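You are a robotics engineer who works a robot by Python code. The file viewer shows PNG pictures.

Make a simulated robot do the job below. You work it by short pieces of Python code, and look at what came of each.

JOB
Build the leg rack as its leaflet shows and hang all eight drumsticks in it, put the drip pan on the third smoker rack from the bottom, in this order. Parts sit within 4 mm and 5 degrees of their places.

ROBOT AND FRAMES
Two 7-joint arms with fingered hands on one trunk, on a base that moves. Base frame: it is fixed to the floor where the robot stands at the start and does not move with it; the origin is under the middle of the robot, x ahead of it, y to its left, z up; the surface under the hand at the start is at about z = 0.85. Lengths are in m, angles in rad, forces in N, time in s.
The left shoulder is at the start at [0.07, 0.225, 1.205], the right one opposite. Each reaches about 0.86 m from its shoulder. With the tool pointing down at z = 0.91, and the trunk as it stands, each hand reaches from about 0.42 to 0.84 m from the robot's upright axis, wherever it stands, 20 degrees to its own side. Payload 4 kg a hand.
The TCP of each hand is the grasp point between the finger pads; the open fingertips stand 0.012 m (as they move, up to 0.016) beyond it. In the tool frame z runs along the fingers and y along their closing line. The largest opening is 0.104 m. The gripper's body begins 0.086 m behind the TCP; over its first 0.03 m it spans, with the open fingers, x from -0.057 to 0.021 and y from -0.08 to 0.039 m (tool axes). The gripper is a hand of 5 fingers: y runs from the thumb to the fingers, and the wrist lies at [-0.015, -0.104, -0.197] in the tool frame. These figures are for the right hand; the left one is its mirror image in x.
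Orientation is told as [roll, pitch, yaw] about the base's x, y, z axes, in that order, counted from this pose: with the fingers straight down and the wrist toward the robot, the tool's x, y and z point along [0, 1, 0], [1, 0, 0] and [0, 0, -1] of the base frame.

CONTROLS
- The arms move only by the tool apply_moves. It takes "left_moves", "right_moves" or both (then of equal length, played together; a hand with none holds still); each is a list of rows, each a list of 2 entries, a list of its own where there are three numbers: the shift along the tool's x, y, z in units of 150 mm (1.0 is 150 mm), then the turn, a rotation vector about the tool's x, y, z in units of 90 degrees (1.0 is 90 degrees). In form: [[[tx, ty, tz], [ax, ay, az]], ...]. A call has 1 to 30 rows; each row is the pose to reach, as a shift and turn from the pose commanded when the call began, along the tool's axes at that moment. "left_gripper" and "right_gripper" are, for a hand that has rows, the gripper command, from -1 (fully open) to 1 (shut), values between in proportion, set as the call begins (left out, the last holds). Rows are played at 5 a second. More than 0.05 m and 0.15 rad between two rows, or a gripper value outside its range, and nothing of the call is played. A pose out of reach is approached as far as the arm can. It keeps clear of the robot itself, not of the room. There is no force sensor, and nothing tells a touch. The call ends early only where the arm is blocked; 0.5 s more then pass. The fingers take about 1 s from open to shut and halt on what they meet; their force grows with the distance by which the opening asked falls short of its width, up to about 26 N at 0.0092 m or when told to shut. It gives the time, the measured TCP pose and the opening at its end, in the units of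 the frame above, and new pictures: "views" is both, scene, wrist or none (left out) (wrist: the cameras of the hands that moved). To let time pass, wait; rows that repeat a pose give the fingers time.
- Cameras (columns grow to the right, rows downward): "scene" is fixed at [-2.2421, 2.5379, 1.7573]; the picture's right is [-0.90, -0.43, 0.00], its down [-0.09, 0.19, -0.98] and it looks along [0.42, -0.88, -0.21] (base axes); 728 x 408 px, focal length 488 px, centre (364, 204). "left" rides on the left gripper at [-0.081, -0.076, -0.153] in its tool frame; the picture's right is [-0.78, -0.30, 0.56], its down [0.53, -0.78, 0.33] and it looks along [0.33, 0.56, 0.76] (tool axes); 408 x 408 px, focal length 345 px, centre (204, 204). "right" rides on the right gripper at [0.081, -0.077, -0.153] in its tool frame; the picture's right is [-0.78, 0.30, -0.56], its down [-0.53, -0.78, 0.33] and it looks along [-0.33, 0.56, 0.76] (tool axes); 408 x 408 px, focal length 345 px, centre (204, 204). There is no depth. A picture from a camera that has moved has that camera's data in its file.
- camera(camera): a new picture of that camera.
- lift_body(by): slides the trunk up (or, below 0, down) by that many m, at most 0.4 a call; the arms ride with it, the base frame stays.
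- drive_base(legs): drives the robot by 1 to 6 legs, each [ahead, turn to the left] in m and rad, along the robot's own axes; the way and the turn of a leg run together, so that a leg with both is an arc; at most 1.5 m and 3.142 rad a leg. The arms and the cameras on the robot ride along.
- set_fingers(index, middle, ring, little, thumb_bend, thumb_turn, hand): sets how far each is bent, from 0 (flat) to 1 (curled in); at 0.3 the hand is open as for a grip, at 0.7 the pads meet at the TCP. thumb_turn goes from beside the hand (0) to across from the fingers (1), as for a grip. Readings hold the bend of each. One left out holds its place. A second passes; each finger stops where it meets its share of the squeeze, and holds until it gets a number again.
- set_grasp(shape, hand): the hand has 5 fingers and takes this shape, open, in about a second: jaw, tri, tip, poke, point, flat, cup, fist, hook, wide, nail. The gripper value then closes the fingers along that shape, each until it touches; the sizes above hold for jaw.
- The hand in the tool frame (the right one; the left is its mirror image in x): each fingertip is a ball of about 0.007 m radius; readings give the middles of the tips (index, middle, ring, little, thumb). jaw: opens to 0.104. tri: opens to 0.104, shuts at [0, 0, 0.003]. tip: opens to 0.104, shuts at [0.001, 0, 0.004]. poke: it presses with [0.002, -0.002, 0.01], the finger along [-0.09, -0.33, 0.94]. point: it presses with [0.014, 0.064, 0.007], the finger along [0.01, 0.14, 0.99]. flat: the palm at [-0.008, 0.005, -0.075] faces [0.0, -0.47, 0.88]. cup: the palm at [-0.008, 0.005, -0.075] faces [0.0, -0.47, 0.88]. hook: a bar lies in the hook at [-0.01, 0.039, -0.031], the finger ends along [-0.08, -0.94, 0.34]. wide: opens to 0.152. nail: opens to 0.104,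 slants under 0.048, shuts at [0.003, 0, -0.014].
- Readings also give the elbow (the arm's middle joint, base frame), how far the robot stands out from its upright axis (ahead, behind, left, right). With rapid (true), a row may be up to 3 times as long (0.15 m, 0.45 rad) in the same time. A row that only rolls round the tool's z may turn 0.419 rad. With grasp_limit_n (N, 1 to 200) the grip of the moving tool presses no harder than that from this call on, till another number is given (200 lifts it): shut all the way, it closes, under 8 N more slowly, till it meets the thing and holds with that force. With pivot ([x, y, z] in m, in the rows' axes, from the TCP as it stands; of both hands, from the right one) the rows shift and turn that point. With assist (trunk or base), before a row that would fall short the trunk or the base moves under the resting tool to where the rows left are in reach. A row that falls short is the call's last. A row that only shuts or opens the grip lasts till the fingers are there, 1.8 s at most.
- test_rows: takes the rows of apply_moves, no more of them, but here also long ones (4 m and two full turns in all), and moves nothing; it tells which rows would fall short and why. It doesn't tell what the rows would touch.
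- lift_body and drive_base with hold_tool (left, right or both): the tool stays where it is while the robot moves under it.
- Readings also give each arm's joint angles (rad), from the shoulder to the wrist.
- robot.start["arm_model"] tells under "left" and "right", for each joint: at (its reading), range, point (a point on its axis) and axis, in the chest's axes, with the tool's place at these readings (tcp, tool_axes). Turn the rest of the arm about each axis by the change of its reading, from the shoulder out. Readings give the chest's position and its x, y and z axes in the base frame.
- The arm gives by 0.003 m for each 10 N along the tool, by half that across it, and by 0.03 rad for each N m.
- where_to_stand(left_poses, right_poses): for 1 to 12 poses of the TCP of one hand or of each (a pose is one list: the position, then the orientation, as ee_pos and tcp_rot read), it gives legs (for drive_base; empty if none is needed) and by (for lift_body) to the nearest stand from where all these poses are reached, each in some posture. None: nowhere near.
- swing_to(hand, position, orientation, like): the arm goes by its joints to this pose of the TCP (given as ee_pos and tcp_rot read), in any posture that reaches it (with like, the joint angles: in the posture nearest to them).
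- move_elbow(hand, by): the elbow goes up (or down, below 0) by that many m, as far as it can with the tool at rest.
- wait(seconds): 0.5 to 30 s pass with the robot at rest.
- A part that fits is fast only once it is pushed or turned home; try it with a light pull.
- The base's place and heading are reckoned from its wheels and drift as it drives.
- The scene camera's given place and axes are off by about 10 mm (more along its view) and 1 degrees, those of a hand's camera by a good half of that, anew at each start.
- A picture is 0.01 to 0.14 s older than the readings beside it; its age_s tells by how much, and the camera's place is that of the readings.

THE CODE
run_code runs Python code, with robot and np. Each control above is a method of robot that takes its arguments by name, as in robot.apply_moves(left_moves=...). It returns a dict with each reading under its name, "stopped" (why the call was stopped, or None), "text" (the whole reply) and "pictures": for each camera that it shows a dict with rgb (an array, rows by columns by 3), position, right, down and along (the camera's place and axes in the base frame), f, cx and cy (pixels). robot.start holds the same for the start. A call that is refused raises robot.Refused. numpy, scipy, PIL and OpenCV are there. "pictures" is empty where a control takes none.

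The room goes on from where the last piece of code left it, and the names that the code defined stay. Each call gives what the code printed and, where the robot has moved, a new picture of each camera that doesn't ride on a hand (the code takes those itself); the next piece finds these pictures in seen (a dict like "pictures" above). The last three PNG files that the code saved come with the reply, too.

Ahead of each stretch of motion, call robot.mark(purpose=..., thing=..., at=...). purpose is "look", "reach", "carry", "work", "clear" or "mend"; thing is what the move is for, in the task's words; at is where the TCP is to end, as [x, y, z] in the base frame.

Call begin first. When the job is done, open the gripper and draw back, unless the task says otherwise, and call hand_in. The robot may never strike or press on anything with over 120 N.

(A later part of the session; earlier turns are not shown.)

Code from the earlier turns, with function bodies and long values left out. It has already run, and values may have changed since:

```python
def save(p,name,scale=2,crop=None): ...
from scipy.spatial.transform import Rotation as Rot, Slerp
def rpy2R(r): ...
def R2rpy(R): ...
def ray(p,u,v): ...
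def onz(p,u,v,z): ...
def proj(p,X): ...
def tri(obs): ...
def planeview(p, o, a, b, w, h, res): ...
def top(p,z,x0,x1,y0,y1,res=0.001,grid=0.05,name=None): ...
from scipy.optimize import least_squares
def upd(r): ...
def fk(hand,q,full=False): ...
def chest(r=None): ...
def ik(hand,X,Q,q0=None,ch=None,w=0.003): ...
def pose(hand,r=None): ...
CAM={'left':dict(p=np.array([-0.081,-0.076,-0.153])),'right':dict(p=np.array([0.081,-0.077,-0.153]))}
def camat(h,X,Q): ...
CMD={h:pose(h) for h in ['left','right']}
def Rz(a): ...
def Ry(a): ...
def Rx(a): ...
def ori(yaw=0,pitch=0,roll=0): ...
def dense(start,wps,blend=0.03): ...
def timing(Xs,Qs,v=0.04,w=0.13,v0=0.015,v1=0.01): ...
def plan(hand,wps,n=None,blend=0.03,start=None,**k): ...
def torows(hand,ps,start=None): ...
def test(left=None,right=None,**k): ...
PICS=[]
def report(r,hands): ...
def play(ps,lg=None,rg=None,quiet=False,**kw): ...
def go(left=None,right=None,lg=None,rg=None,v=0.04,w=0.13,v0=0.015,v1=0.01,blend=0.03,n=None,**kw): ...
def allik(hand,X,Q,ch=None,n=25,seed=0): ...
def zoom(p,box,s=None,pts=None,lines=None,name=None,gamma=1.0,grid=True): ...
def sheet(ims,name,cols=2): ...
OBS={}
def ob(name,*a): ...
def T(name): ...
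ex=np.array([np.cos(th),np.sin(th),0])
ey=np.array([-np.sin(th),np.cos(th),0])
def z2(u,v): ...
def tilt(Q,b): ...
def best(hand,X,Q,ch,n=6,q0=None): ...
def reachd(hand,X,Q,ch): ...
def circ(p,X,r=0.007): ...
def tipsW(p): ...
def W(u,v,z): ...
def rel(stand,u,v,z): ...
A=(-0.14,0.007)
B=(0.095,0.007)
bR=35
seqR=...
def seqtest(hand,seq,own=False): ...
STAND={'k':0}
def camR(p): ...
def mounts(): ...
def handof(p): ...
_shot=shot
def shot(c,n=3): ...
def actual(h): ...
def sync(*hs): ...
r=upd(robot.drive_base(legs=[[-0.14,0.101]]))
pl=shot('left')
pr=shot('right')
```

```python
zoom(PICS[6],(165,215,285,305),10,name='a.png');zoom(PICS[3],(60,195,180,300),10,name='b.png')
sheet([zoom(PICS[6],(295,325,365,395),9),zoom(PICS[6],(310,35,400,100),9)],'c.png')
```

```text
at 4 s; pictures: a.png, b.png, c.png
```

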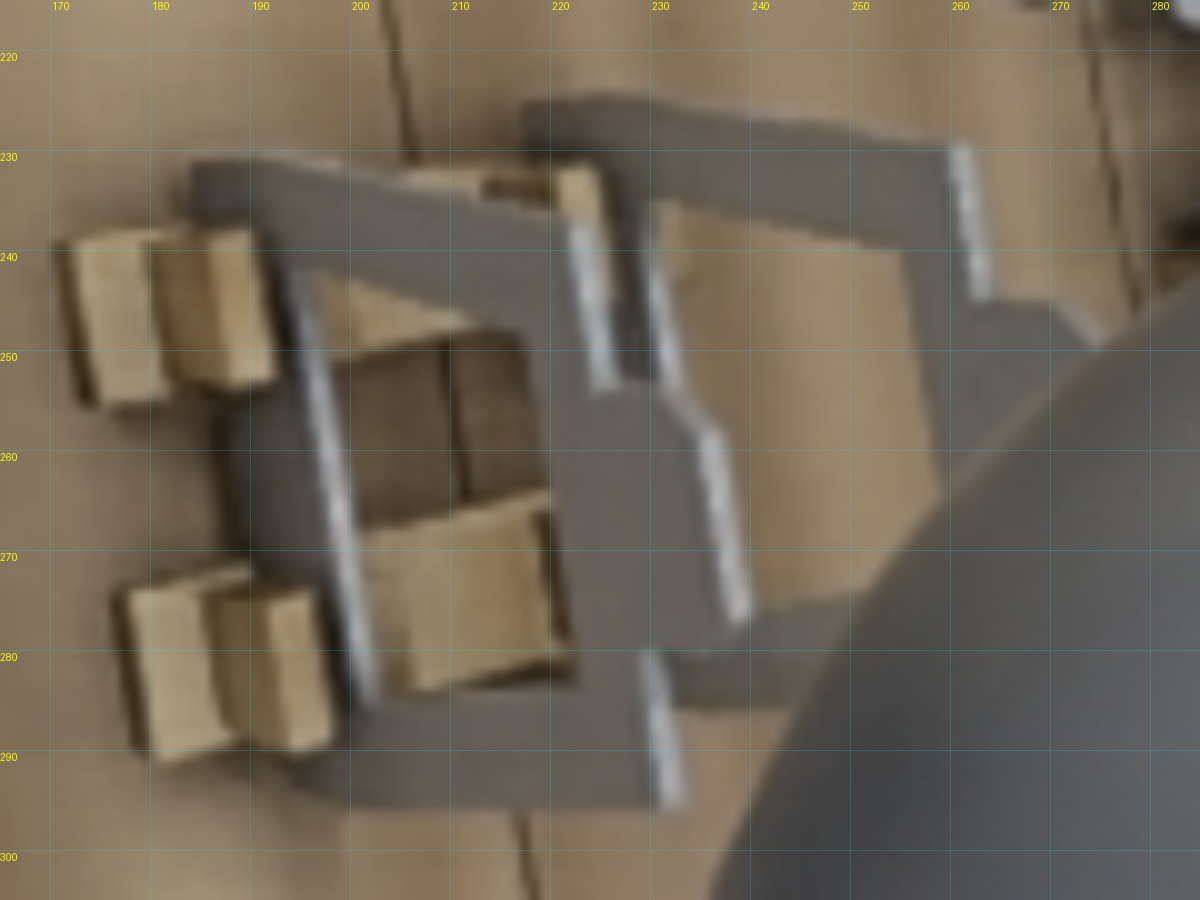

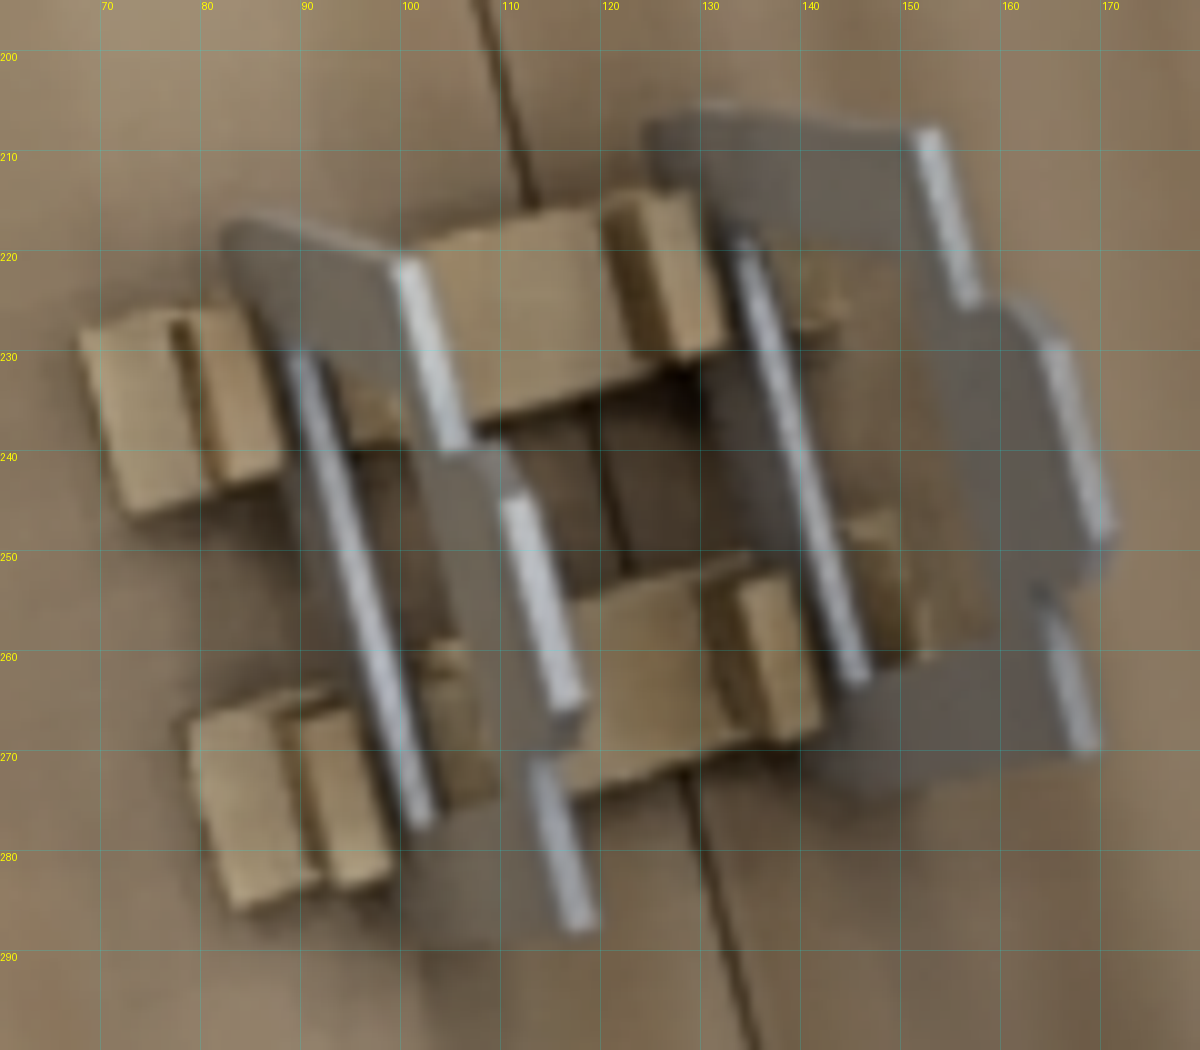

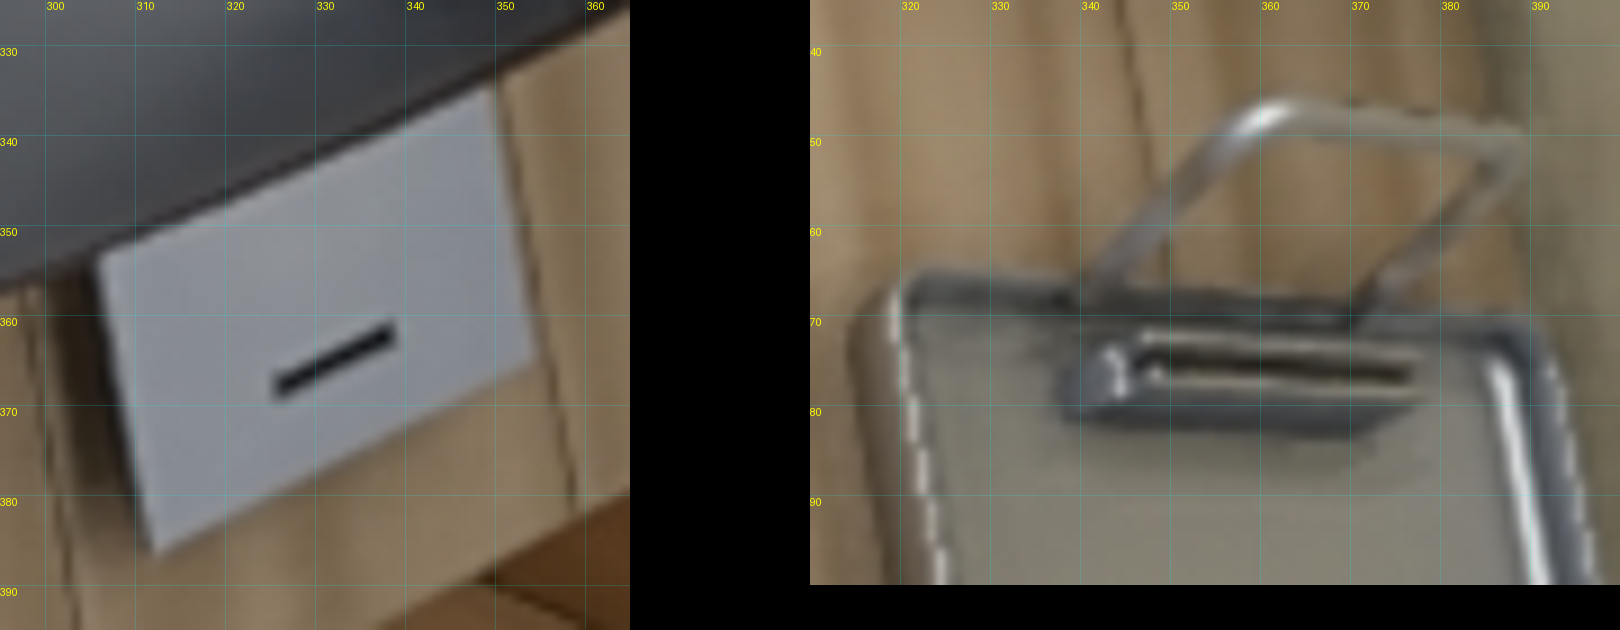

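```python
ob('u1_shL',3,100.7,220.9,6,223.0,237.2)
ob('u1_shR',3,118.2,288.0,6,232.3,295.7)
ob('u1_tbL',3,105.6,240.0,6,225.7,254.0)
ob('u1_ttL',3,111.4,244.3,6,235.9,258.0)
ob('u1_ttR',3,116.9,265.8,6,239.1,277.0)
ob('u1_wL',3,89.9,230.2,6,194.5,242.5)
ob('u1_wR',3,102.2,277.7,6,201.8,285.5)
ob('u2_shL',3,152.7,207.8,6,261.0,229.3)
ob('u2_tbL',3,157.0,225.7,6,263.3,244.9)
ob('u1_botL',3,82.0,218.2,6,184.0,231.0)
ob('u2_botL',3,124.3,207.2,6,217.0,225.3)
ob('h_a',3,68.0,228.0,6,172.2,239.0)
ob('h_b',3,73.3,246.7,6,175.0,255.8)
ob('h_c',3,78.8,267.0,6,177.8,274.2)
ob('h_d',3,83.7,286.0,6,180.8,291.2)
ob('hL_top_far',1,20.5,15.0,6,388.5,51)
def uvz(X): return np.array([X@ex,X@ey,X[2]])
for k in list(OBS)[12:]:print('     ',uvz(T(k)))
print(uvz(onz(PICS[6],312,387,0.884)),uvz(onz(PICS[6],354.6,365.3,0.884)),uvz(onz(PICS[6],325.5,368.2,0.884)),uvz(onz(PICS[6],338.9,361.8,0.884)))
print(uvz(onz(PICS[1],113.5,245,0.884)),uvz(onz(PICS[1],105.3,266.5,0.884)),uvz(onz(PICS[1],82.5,286.9,0.884)),uvz(onz(PICS[1],111.4,218.3,0.884)))
```

```text
u1_shL [ 0.3114 -0.0196  0.9768] [[-0.0, 0.2], [-0.0, -0.1]]
      [ 0.3078 -0.051   0.9768]
u1_shR [ 0.3184 -0.0864  0.9761] [[0.0, -0.0], [-0.0, 0.1]]
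      [ 0.308  -0.1181  0.9761]
u1_tbL [ 0.3132 -0.0387  0.9771] [[0.0, 0.3], [0.0, -0.1]]
      [ 0.3077 -0.0701  0.9771]
u1_ttL [ 0.3139 -0.0427  0.997 ] [[0.0, 0.0], [-0.0, 0.0]]
      [ 0.308  -0.0742  0.997 ]
u1_ttR [ 0.3157 -0.0631  0.9977] [[0.0, 0.2], [-0.0, -0.1]]
      [ 0.3077 -0.0946  0.9977]
u1_wL [ 0.3127 -0.0258  0.8975] [[-0.0, -0.1], [-0.0, 0.2]]
      [ 0.3085 -0.0572  0.8975]
u1_wR [ 0.3179 -0.0828  0.9004] [[0.0, 0.0], [-0.0, 0.0]]
      [ 0.3079 -0.1145  0.9004]
u2_shL [ 0.3657 -0.0139  0.976 ] [[0.0, 0.0], [-0.0, 0.0]]
      [ 0.3624 -0.0507  0.976 ]
u2_tbL [ 0.3674 -0.0329  0.9757] [[0.0, -0.0], [-0.0, 0.1]]
      [ 0.3622 -0.0699  0.9757]
u1_botL [ 0.3096 -0.0094  0.8722] [[-0.0, -0.2], [-0.0, 0.2]]
      [ 0.307  -0.0406  0.8722]
u2_botL [ 0.3636 -0.0035  0.8718] [[-0.0, 0.4], [0.0, -0.3]]
      [ 0.3614 -0.0402  0.8718]
h_a [ 0.2922 -0.019   0.8696] [[-0.0, 0.1], [0.0, -0.0]]
      [ 0.2888 -0.0484  0.8696]
h_b [ 0.2951 -0.0425  0.8689] [[-0.0, 0.1], [0.0, -0.0]]
      [ 0.2893 -0.0721  0.8689]
h_c [ 0.298  -0.0681  0.8678] [[0.0, 0.1], [0.0, -0.0]]
      [ 0.2896 -0.0979  0.8678]
h_d [ 0.3002 -0.0916  0.8696] [[-0.0, -0.0], [0.0, 0.1]]
      [ 0.2894 -0.1215  0.8696]
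hL_top_far [0.7413 0.3093 0.9211] [[-0.7, -0.2], [0.2, 0.4]]
      [0.7687 0.2328 0.9211]
[ 0.4774 -0.3171  0.884 ] [ 0.577  -0.3169  0.884 ] [ 0.5115 -0.2993  0.884 ] [ 0.5427 -0.2994  0.884 ]
[ 0.5434 -0.0082  0.884 ] [ 0.512  -0.0086  0.884 ] [0.4776 0.0084 0.884 ] [0.5774 0.0082 0.884 ]
at 4 s; pictures: none, as the robot has not moved
```

```python
def gv(wd): return float(np.clip(1-wd/0.052,-1,1))
QR=tilt(ori(5.8),30)
pre=W(0.362,-0.085,0.976)-QR[:,2]*0.0+np.array([0,0,0.065])
print(test(None,[(pre,QR),(pre-[0,0,0.07],QR)]))
robot.mark(purpose='reach',thing='upright',at=W(0.362,-0.085,0.976).tolist())
r=upd(robot.set_grasp(shape='tri',hand='right'));print(r['right_fingertips'],r['right_bend'])
r=go(None,[(pre,QR)],rg=gv(0.03));print(r['right_fingertips'],r['right_bend'])
pr=shot('right');save(pr,'r.png',2.5);print(pr['id'])
```

```text
every row is in reach
[[0.0087, 0.0581, 0.0029], [-0.009, 0.0581, 0.0037], [-0.0257, -0.0072, -0.0508], [-0.0374, -0.0085, -0.0568], [-0.0001, -0.0601, 0.0019]] [0.31, 0.3, 0.92, 0.93, 0.3, 0.97]
right t=8.2 [ 0.3654 -0.0479  1.0431] err mm [-3.3  0.1  2.1] deg [0.  0.1 0. ] w 0.0296 q [ 1.39  0.98 -1.34  2.22 -2.12  1.06 -1.63] elb [ 0.18 -0.46  1.17]
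[[0.0091, 0.0224, 0.0039], [-0.0086, 0.0213, 0.0047], [-0.0253, -0.0072, -0.0554], [-0.0366, -0.0084, -0.062], [0.0002, -0.0231, 0.0036]] [0.58, 0.59, 0.95, 0.96, 0.59, 1.0]
7
at 8 s; pictures: scene, r.png
```

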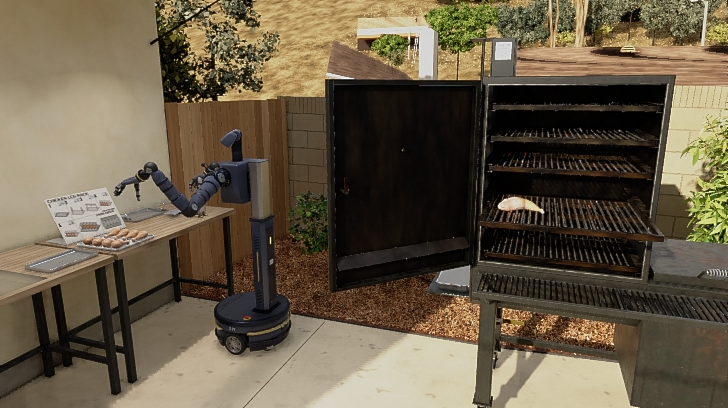

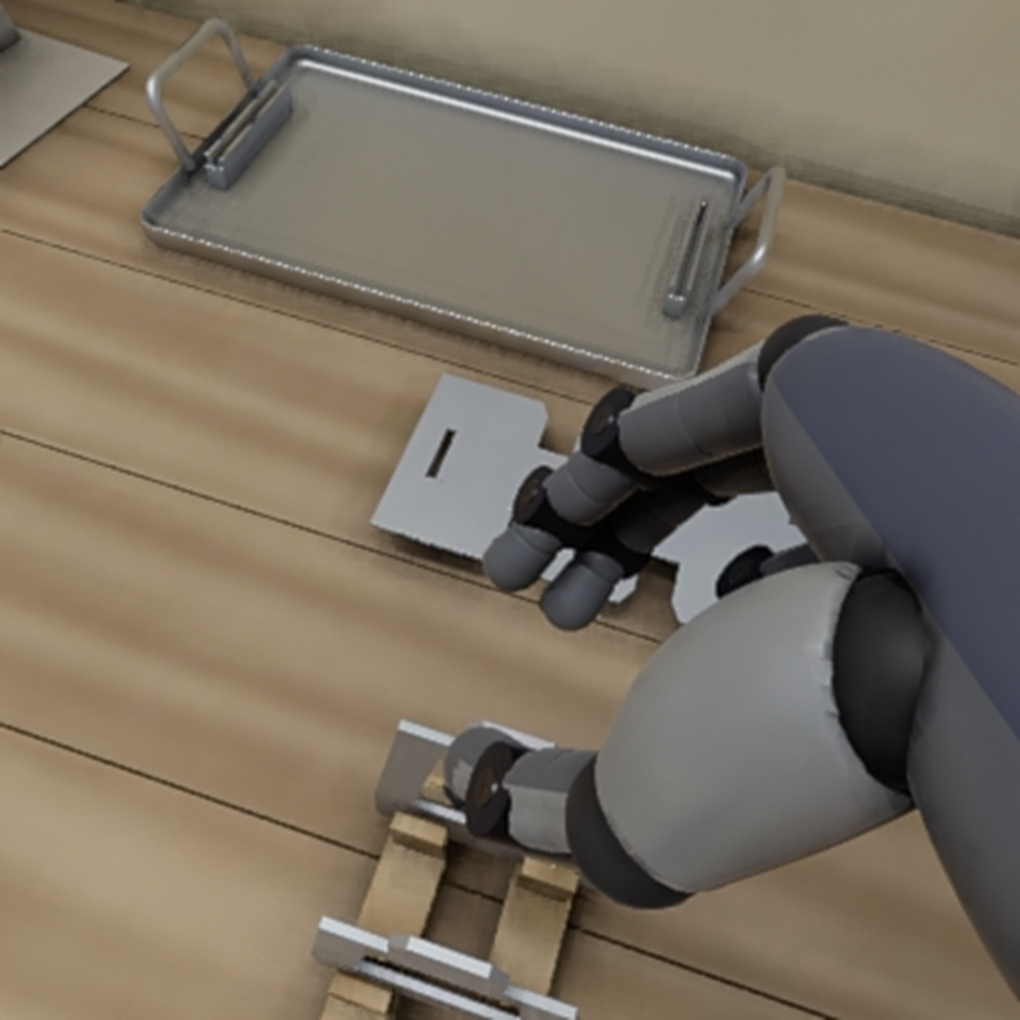

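```python
print(actual('right'),CMD['right'])
for p in PICS:
    if p['cam']=='scene':continue
    h=p['cam'];X,Q=pose(h,p['read'])
    print(p['id'],h,Q.T@(p['position']-X),np.degrees(Rot.from_matrix(CAM[h]['R'].T@Q.T@camR(p)).as_rotvec()))
zoom(PICS[7],(115,275,245,408),9,name='a.png');zoom(PICS[7],(140,140,290,260),9,name='b.png')
sheet([zoom(PICS[7],(45,0,135,100),9),zoom(PICS[7],(245,55,325,155),9)],'c.png')
```

```text
(array([ 0.3659, -0.0477,  1.0424]), array([[-0.0888,  0.9947, -0.0511],
       [ 0.8613,  0.1024,  0.4976],
       [ 0.5003,  0.0002, -0.8659]])) (array([ 0.3687, -0.048 ,  1.041 ]), array([[-0.0875,  0.9949, -0.0505],
       [ 0.8616,  0.1011,  0.4974],
       [ 0.5   ,  0.    , -0.866 ]]))
0 left [-0.0798 -0.0771 -0.1535] [ 0.0398 -0.0664 -0.0226]
1 right [ 0.0816 -0.0751 -0.1531] [-0.023   0.0214 -0.0276]
2 left [-0.0794 -0.0768 -0.1525] [-0.0169 -0.0992  0.0502]
3 right [ 0.0825 -0.0762 -0.1532] [ 0.0212 -0.0819  0.0441]
5 left [-0.0796 -0.0756 -0.1552] [-0.0229  0.1656 -0.0275]
6 right [ 0.0808 -0.0749 -0.1532] [-0.0655  0.0546  0.0216]
7 right [ 0.0812 -0.075  -0.1522] [ 0.0673  0.0059 -0.038 ]
at 8 s; pictures: a.png, b.png, c.png
```

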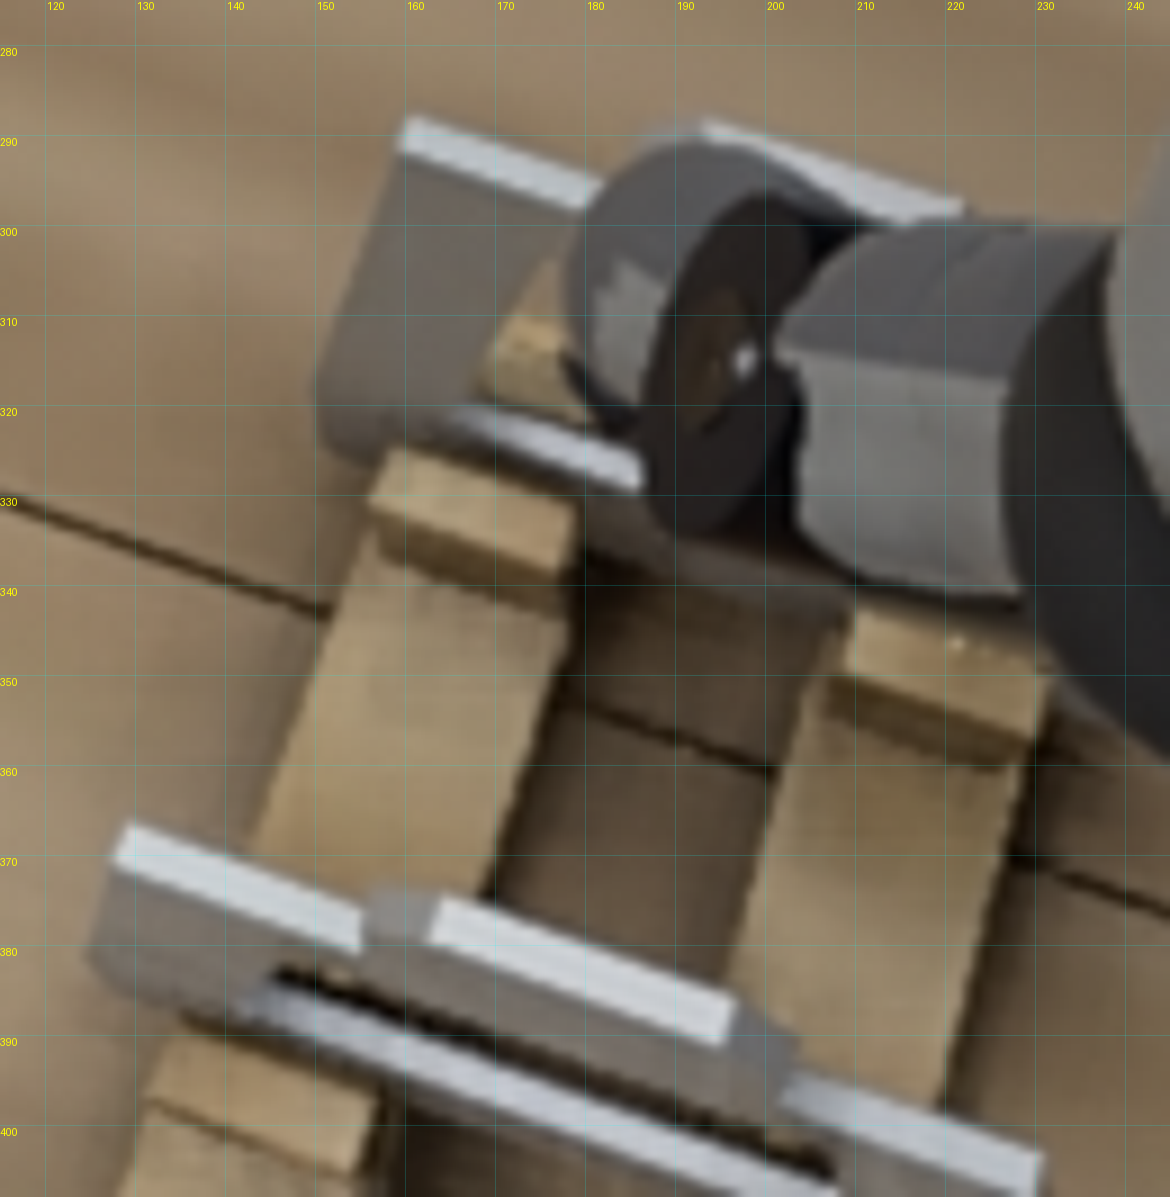

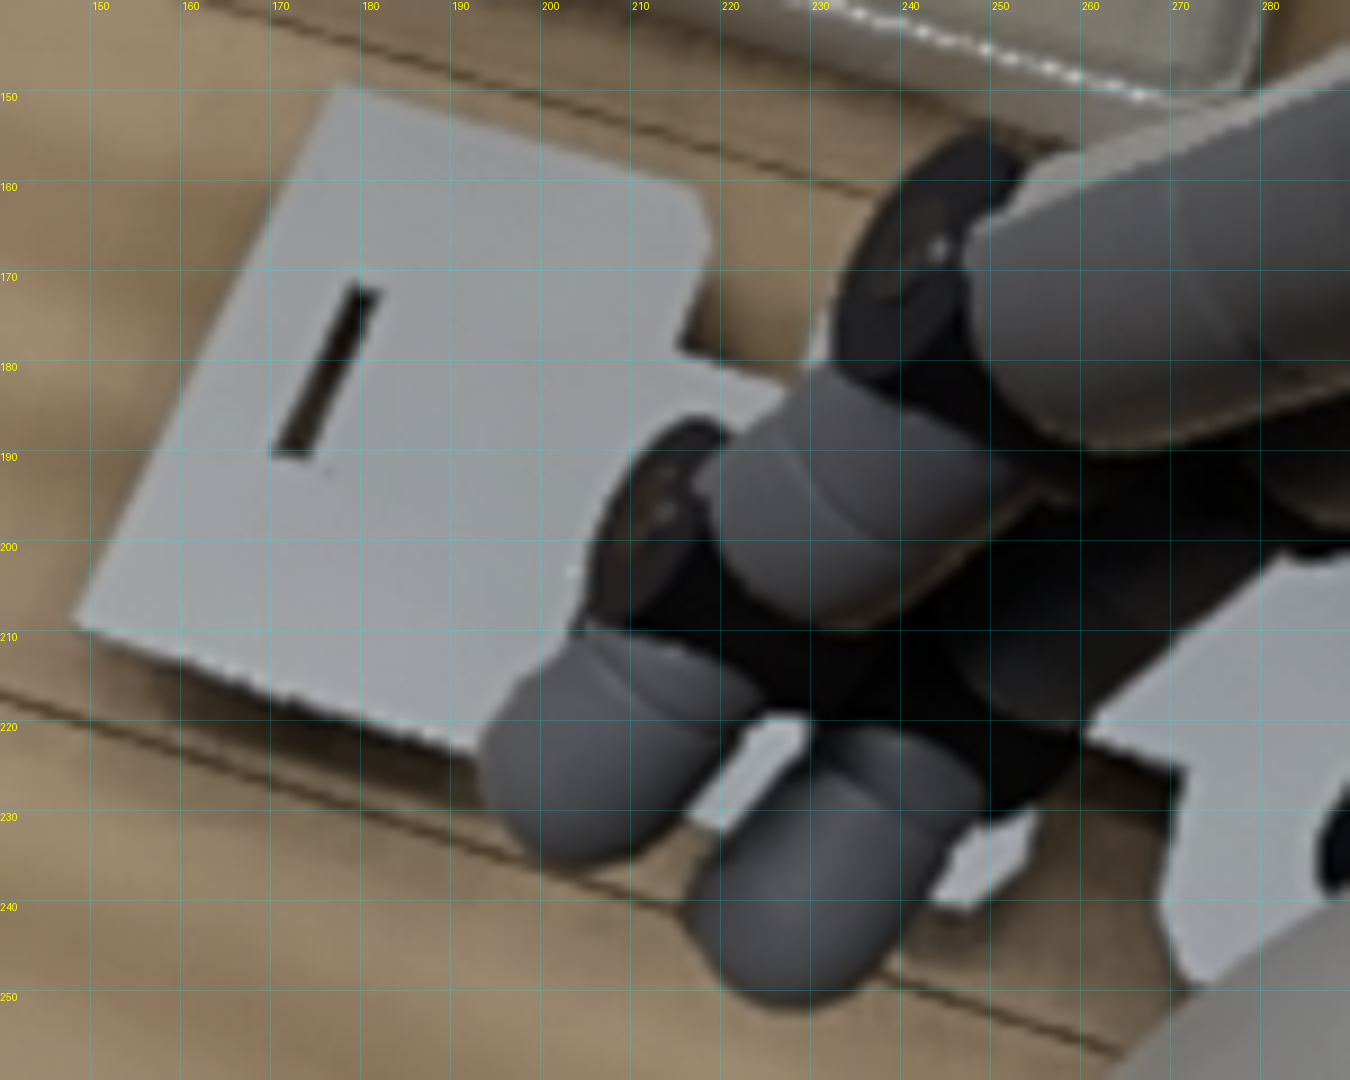

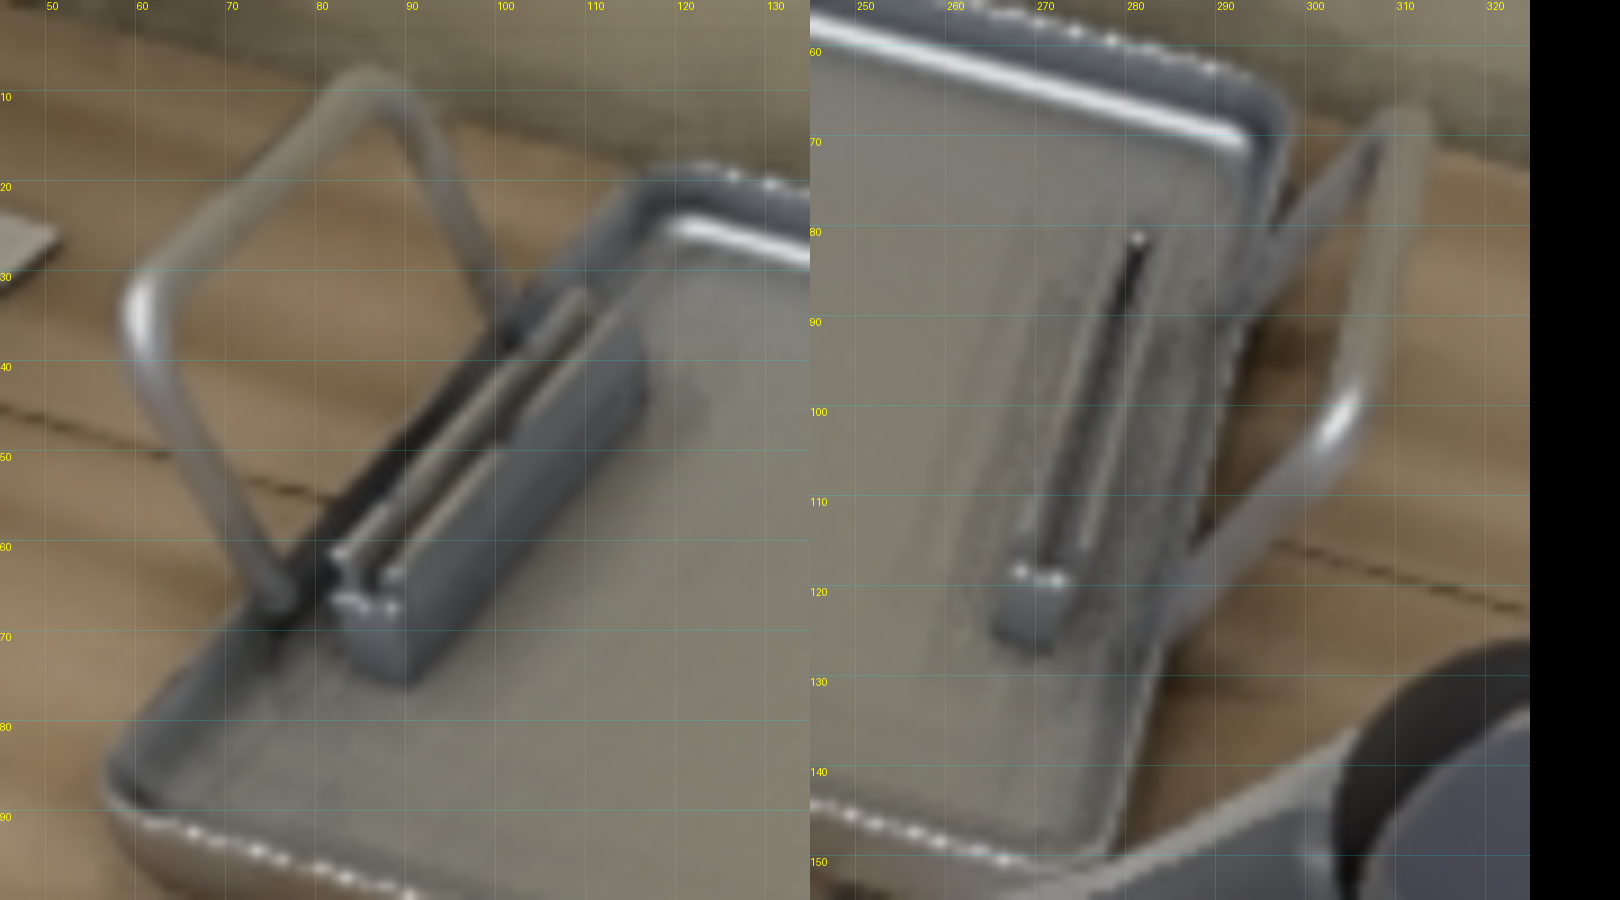

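```python
def add(name,i,u,v): OBS.setdefault(name,[]).append((i,u,v))
def adds(i,**k):
    for n,(u,v) in k.items():
        OBS[n]=[o for o in OBS.get(n,[]) if o[0]!=i];add(n,i,u,v)
adds(7,u2_shL=(160.2,289.6),u1_shL=(128.3,368.3),u1_shR=(230.5,405.6),u1_tbL=(155.2,378.9),u1_ttL=(163.3,377.0),u1_ttR=(196.3,388.8),
     pl_NL=(147.8,209.2),pl_FL=(177.2,149.2),pl_f1a=(214.8,179.0),pl_n2a=(260.7,221.5),pl_n2b=(272.0,225.1),pl_sLf=(181.0,171.6),pl_sLn=(172.0,190.7))
adds(1,pl_f1a=(142.7,254.5),pl_sLf=(113.6,245.1),pl_sLn=(105.2,266.5))
adds(3,pl_sLn=(217.8,161.9))
for k in ['sockL_near','sockL_far','hL_base_far','hL_top_far','u1_wL','u1_wR','u1_botL','u2_botL']:
    pass
WEAK={'sockL_near':1.2,'sockL_far':1.2,'hL_base_far':2,'hL_top_far':2,'u1_wL':1,'u1_wR':1,'u1_botL':1,'u2_botL':1}
NOM={'left':np.array([-0.081,-0.0765,-0.153]),'right':np.array([0.081,-0.0765,-0.153])}
CAL={h:np.zeros(6) for h in CAM};DR={};PP={};PTS={}
TIPOBS=[]  # (pic, finger, u, v)
def hprior(p):
    h=p['cam'];X1,Q1=pose(h,p['read']);X2,Q2=handof(p)
    return (X1+X2)/2,Rot.from_matrix([Q1,Q2]).mean().as_matrix()
def mk(p,cal,dr,pp,prior=None):
    h=p['cam'];X,Q=prior or hprior(p)
    X=X+pp[:3];Q=Rot.from_rotvec(pp[3:]).as_matrix()@Q
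    if dr is not None:
        c=np.array(p['read']['chest position']);c[2]=0
        Rd=Rot.from_rotvec([0,0,dr[2]]).as_matrix();X=Rd@(X-c)+c+np.array([dr[0],dr[1],0]);Q=Rd@Q
    R=Q@CAM[h]['R']@Rot.from_rotvec(cal[3:]).as_matrix()
    return dict(position=X+Q@(CAM[h]['p']+cal[:3]),right=R[:,0],down=R[:,1],along=R[:,2],f=p['f'],cx=p['cx'],cy=p['cy'],rgb=p['rgb'],X=X,Q=Q,id=p['id'],cam=h)
def C(i):
    p=PICS[i] if isinstance(i,(int,np.integer)) else i
    return mk(p,CAL[p['cam']],DR.get(p['stand']),PP.get(p['id'],np.zeros(6)))
from scipy.sparse import lil_matrix
def BA(ref,tips=False,verbose=True,tipsig=1.5):
    names=[n for n in OBS if len(OBS[n])>=2]
    ids=sorted({o[0] for n in names for o in OBS[n]});st=sorted({PICS[i]['stand'] for i in ids}-{ref})
    pri={i:hprior(PICS[i]) for i in ids}
    x0=np.r_[CAL['left'],CAL['right'],np.zeros(3*len(st)),np.zeros(6*len(ids)),np.concatenate([tri([(C(i),u,v) for i,u,v in OBS[n]])[0] for n in names])]
    o1=12;o2=o1+3*len(st);o3=o2+6*len(ids)
    byp={i:[(k,u,v,WEAK.get(n,0.3)) for k,n in enumerate(names) for j,u,v in OBS[n] if j==i] for i in ids}
    def un(x):
        return {'left':x[:6],'right':x[6:12]},{s:x[o1+3*k:o1+3*k+3] for k,s in enumerate(st)},{i:x[o2+6*k:o2+6*k+6] for k,i in enumerate(ids)},x[o3:].reshape(-1,3)
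    def f(x):
        cal,dr,pp,pts=un(x);r=[]
        for i in ids:
            p=PICS[i];c=mk(p,cal[p['cam']],dr.get(p['stand']),pp[i],pri[i]);o=np.array(byp[i])
            r.append(((proj(c,pts[o[:,0].astype(int)])-o[:,1:3])/o[:,3:4]).ravel())
            r.append(pp[i]/np.r_[[0.0006]*3,[0.0012]*3])
        for h in cal:r.append(cal[h]/np.r_[[0.005]*3,[0.009]*3])
        for s in dr:r.append(dr[s]/[0.006,0.006,0.01])
        if tips:
            for i,fi,u,v in TIPOBS:
                p=PICS[i];h=p['cam'];c=mk(p,cal[h],None,np.zeros(6),(np.zeros(3),np.eye(3)))
                r.append((proj(c,p['read'][h+'_fingertips'][fi])-[u,v])/tipsig)
        return np.concatenate(r)
    s=least_squares(f,x0,x_scale=0.001,loss='soft_l1',f_scale=2)
    cal,dr,pp,pts=un(s.x);cov=np.sqrt(np.diag(np.linalg.pinv(s.jac.T@s.jac)))
    CAL.update(cal);DR.clear();DR.update(dr);PP.clear();PP.update(pp);PTS.update(dict(zip(names,pts)))
    if verbose:
        print('cost',s.cost,'n',len(s.fun)-len(s.x))
        for k,h in enumerate(cal):print(h,'mm',np.round(cal[h][:3]*1e3,1),'+-',np.round(cov[6*k:6*k+3]*1e3,1),'deg',np.round(np.degrees(cal[h][3:]),2),'+-',np.round(np.degrees(cov[6*k+3:6*k+6]),2))
        print('drift',{k:np.round(v*1e3,1) for k,v in dr.items()})
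        for n in names:
            e=[np.linalg.norm(proj(C(i),PTS[n])-[u,v]) for i,u,v in OBS[n]]
            if max(e)>0.8:print('  resid',n,[o[0] for o in OBS[n]],np.round(e,1))
        for i,fi,u,v in TIPOBS:
            p=PICS[i];h=p['cam'];c=mk(p,cal[h],None,np.zeros(6),(np.zeros(3),np.eye(3)))
            print('  tip',i,h,fi,np.round(proj(c,p['read'][h+'_fingertips'][fi])-[u,v],1))
TIPOBS+=[(3,0,225.8,179.7),(3,1,245.3,194.6),(3,2,268.3,204.8),(7,0,204.5,225.2),(7,1,227.5,241),(2,0,176.3,179.8),(2,1,157.6,194.0),(2,2,135.2,204.2)]
BA(1)
for n in PTS:
    if n[0] in 'uh':print(n,uvz(PTS[n]))
```

```text
cost 21.755561533529875 n 57
left mm [-3.9 -2.5  0.9] +- [4.5 4.6 4.5] deg [0.11 0.46 0.21] +- [0.42 0.48 0.5 ]
right mm [ 0.5 -1.1  2.4] +- [2.4 2.2 2.5] deg [-0.11 -0.07  0.24] +- [0.2  0.18 0.45]
drift {0: array([ 0.7, -1.3,  1.1])}
  resid pl_n2a [1, 3, 7] [0.5 0.7 1.6]
  tip 3 right 0 [-1.1  2.8]
  tip 3 right 1 [-0.1  2.4]
  tip 3 right 2 [0.6 3.7]
  tip 7 right 0 [0.1 1.7]
  tip 7 right 1 [-0.7  3.1]
  tip 2 left 0 [4.1 5. ]
  tip 2 left 1 [3.2 4.6]
  tip 2 left 2 [3. 5.]
hL_base_far [0.7803 0.2157 0.8674]
u1_shL [ 0.3082 -0.053   0.9687]
u1_shR [ 0.3083 -0.1213  0.9677]
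u1_tbL [ 0.3076 -0.0719  0.9703]
u1_ttL [ 0.3082 -0.0769  0.9892]
u1_ttR [ 0.3081 -0.0973  0.9898]
u1_wL [ 0.3088 -0.0593  0.8879]
u1_wR [ 0.308  -0.1176  0.8907]
u2_shL [ 0.3638 -0.0531  0.9675]
u2_tbL [ 0.3635 -0.0724  0.9674]
u1_botL [ 0.3073 -0.0424  0.8621]
u2_botL [ 0.3627 -0.0421  0.8614]
h_a [ 0.2888 -0.0503  0.8595]
h_b [ 0.2892 -0.0743  0.8587]
h_c [ 0.2895 -0.1006  0.8575]
h_d [ 0.2891 -0.1246  0.8593]
hL_top_far [0.7753 0.2341 0.9123]
at 8 s; pictures: none, as the robot has not moved
```

```python
OBS['pl_n2a']=[o for o in OBS['pl_n2a'] if o[0]!=7]
BA(1,tips=True,tipsig=2.0)
for n in PTS:
    if n[0] in 'uhp':print(n,uvz(PTS[n]))
print(uvz(C(7)['X']))
```

```text
cost 12.332509153187083 n 71
left mm [-4.2 -6.2  2.6] +- [2.9 3.1 3.2] deg [ 0.17  0.47 -0.  ] +- [0.42 0.47 0.42]
right mm [-0.5 -2.1  3.7] +- [1.4 1.8 1.9] deg [-0.03 -0.09  0.05] +- [0.18 0.15 0.33]
drift {0: array([ 0.4, -0.6,  0.9])}
  resid sockL_far [1, 3, 0] [0.9 0.8 0.3]
  tip 3 right 0 [-0.5  0.6]
  tip 3 right 1 [0.4 0.3]
  tip 3 right 2 [1.2 1.8]
  tip 7 right 0 [ 0.5 -0.8]
  tip 7 right 1 [-0.4  0.9]
  tip 2 left 0 [0.7 0.3]
  tip 2 left 1 [-0.1 -0. ]
  tip 2 left 2 [-0.2  0.3]
pl_NL [0.4769 0.0078 0.8758]
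pl_FL [0.5773 0.0078 0.8754]
pl_n1a [ 0.5076 -0.0532  0.8739]
pl_n1b [ 0.5073 -0.0699  0.8752]
pl_n2a [ 0.5075 -0.1171  0.8747]
pl_n2b [ 0.5072 -0.1338  0.8759]
pl_n3a [ 0.5071 -0.1807  0.8757]
pl_f2a [ 0.5485 -0.1168  0.8753]
pl_f2b [ 0.5478 -0.1336  0.8759]
hL_base_far [0.7771 0.2158 0.8678]
u1_shL [ 0.3075 -0.0538  0.9688]
u1_shR [ 0.3077 -0.1218  0.968 ]
u1_tbL [ 0.3069 -0.0726  0.9705]
u1_ttL [ 0.3074 -0.0775  0.9894]
u1_ttR [ 0.3074 -0.0979  0.9901]
u1_wL [ 0.308  -0.0601  0.8884]
u1_wR [ 0.3075 -0.1182  0.8912]
u2_shL [ 0.3628 -0.0537  0.9677]
u2_tbL [ 0.3626 -0.0729  0.9676]
u1_botL [ 0.3065 -0.0432  0.8627]
u2_botL [ 0.3617 -0.0427  0.862 ]
h_a [ 0.288  -0.0511  0.8601]
h_b [ 0.2886 -0.0751  0.8593]
h_c [ 0.2889 -0.1012  0.8581]
h_d [ 0.2887 -0.1252  0.8599]
hL_top_far [0.7722 0.2341 0.9124]
pl_f1a [ 0.5477 -0.0525  0.8761]
pl_sLf [ 0.5432 -0.0092  0.8757]
pl_sLn [ 0.5113 -0.0092  0.876 ]
[ 0.359  -0.0846  1.0429]
at 8 s; pictures: none, as the robot has not moved
```

```python
def setact(h,p):
    c=C(p);CMD[h]=(c['X'],CMD[h][1])
setact('right',7)
G=W(0.3630,-0.0897,0.971)
robot.mark(purpose='reach',thing='upright',at=G.tolist())
r=go(None,[(G+[0,0,0.04],QR),(G,QR)],v=0.025,blend=0.01)
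pr=shot('right');print(pr['id'])
r=go(None,[(G,QR)],rg=1.0);print(r['right_fingertips'],r['right_bend'])
pr2=shot('right')
sheet([zoom(pr,(100,150,330,408),4),zoom(pr2,(100,150,330,408),4)],'a.png')
```

```text
right t=9.4 [ 0.3695 -0.052   0.969 ] err mm [-0.7  0.6 -2. ] deg [0.  0.1 0. ] w 0.0296 q [ 1.22  0.98 -1.4   2.18 -2.33  0.94 -1.61] elb [ 0.17 -0.47  1.14]
8
right t=10.9 [ 0.3694 -0.0518  0.9691] err mm [-0.8  0.8 -1.9] deg [-0.2  0.   0.1] w 0.0001 q [ 1.22  0.98 -1.4   2.18 -2.33  0.94 -1.61] elb [ 0.17 -0.47  1.14]
[[0.0096, 0.0055, 0.0043], [-0.0077, 0.0059, 0.0042], [-0.0253, -0.007, -0.0573], [-0.0356, -0.0077, -0.063], [-0.0003, -0.0069, 0.0031]] [0.7, 0.7, 0.96, 0.97, 0.71, 1.0]
at 11 s; pictures: scene, a.png
```

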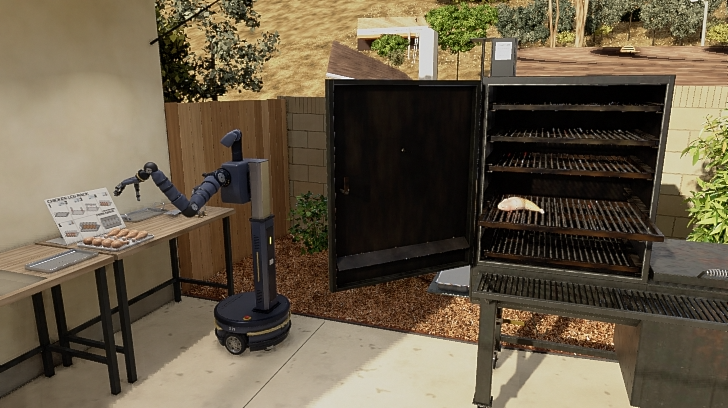

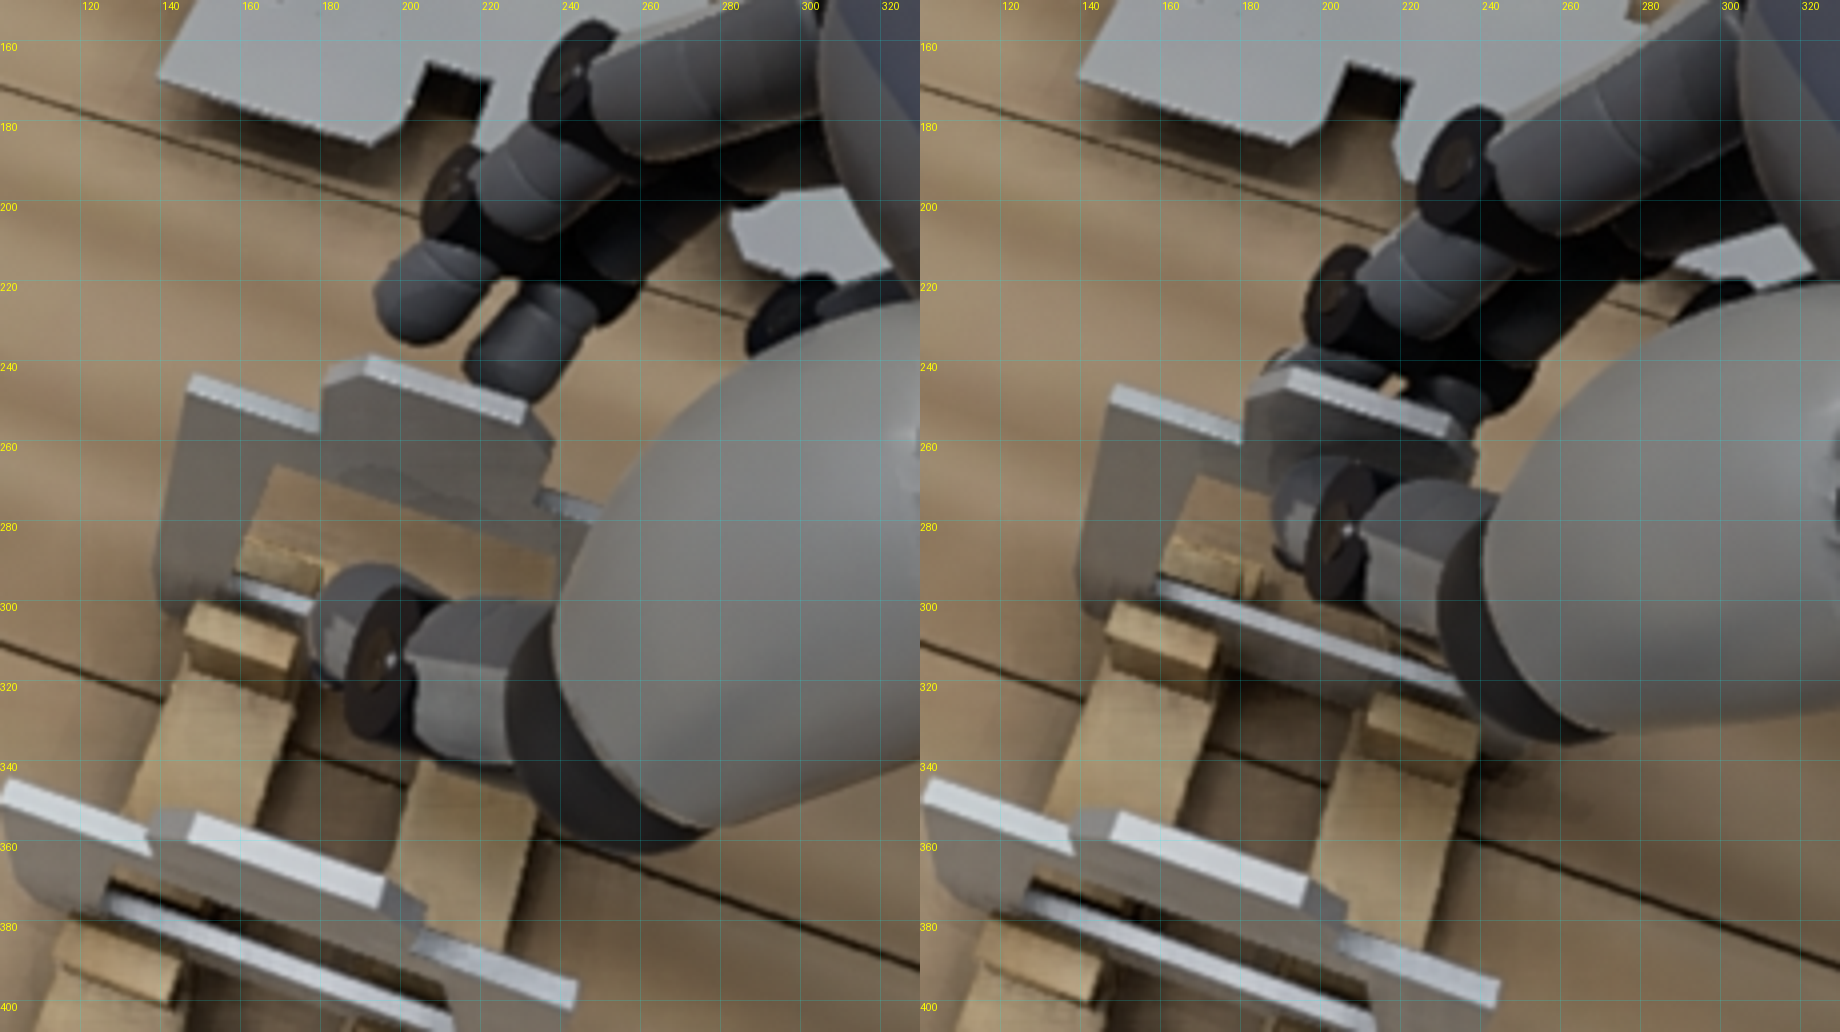

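```python
zoom(PICS[8],(90,225,260,408),7,name='a.png');zoom(PICS[8],(130,95,300,205),7,name='b.png')
sc=PICS[4]
for nm,uv in [('fence',(200,292)),('fence2',(270,245)),('doorcorner',(331,292)),('base',(237,335))]:print(nm,onz(sc,*uv,0))
QL=ori(5.8)
Rw=[(G+[0,0,0.05],QR),(W(0.38,-0.12,1.07),QR),(W(0.43,-0.29,1.07),tilt(ori(-25),30))]
Lw=[(W(0.40,0.45,1.09),QL),(W(0.41,0.14,1.07),QL),(W(0.3075,-0.088,1.045),QL)]
print(test(Lw+[(W(0.3075,-0.088,0.97),QL)],Rw+[Rw[-1]]))
```

```text
fence [ 0.9544 -0.6128  0.    ]
fence2 [ 1.2558 -2.0917  0.    ]
doorcorner [-0.1337 -1.137   0.    ]
base [ 0.0951 -0.1025  0.    ]
every row is in reach
at 11 s; pictures: scene, a.png, b.png
```

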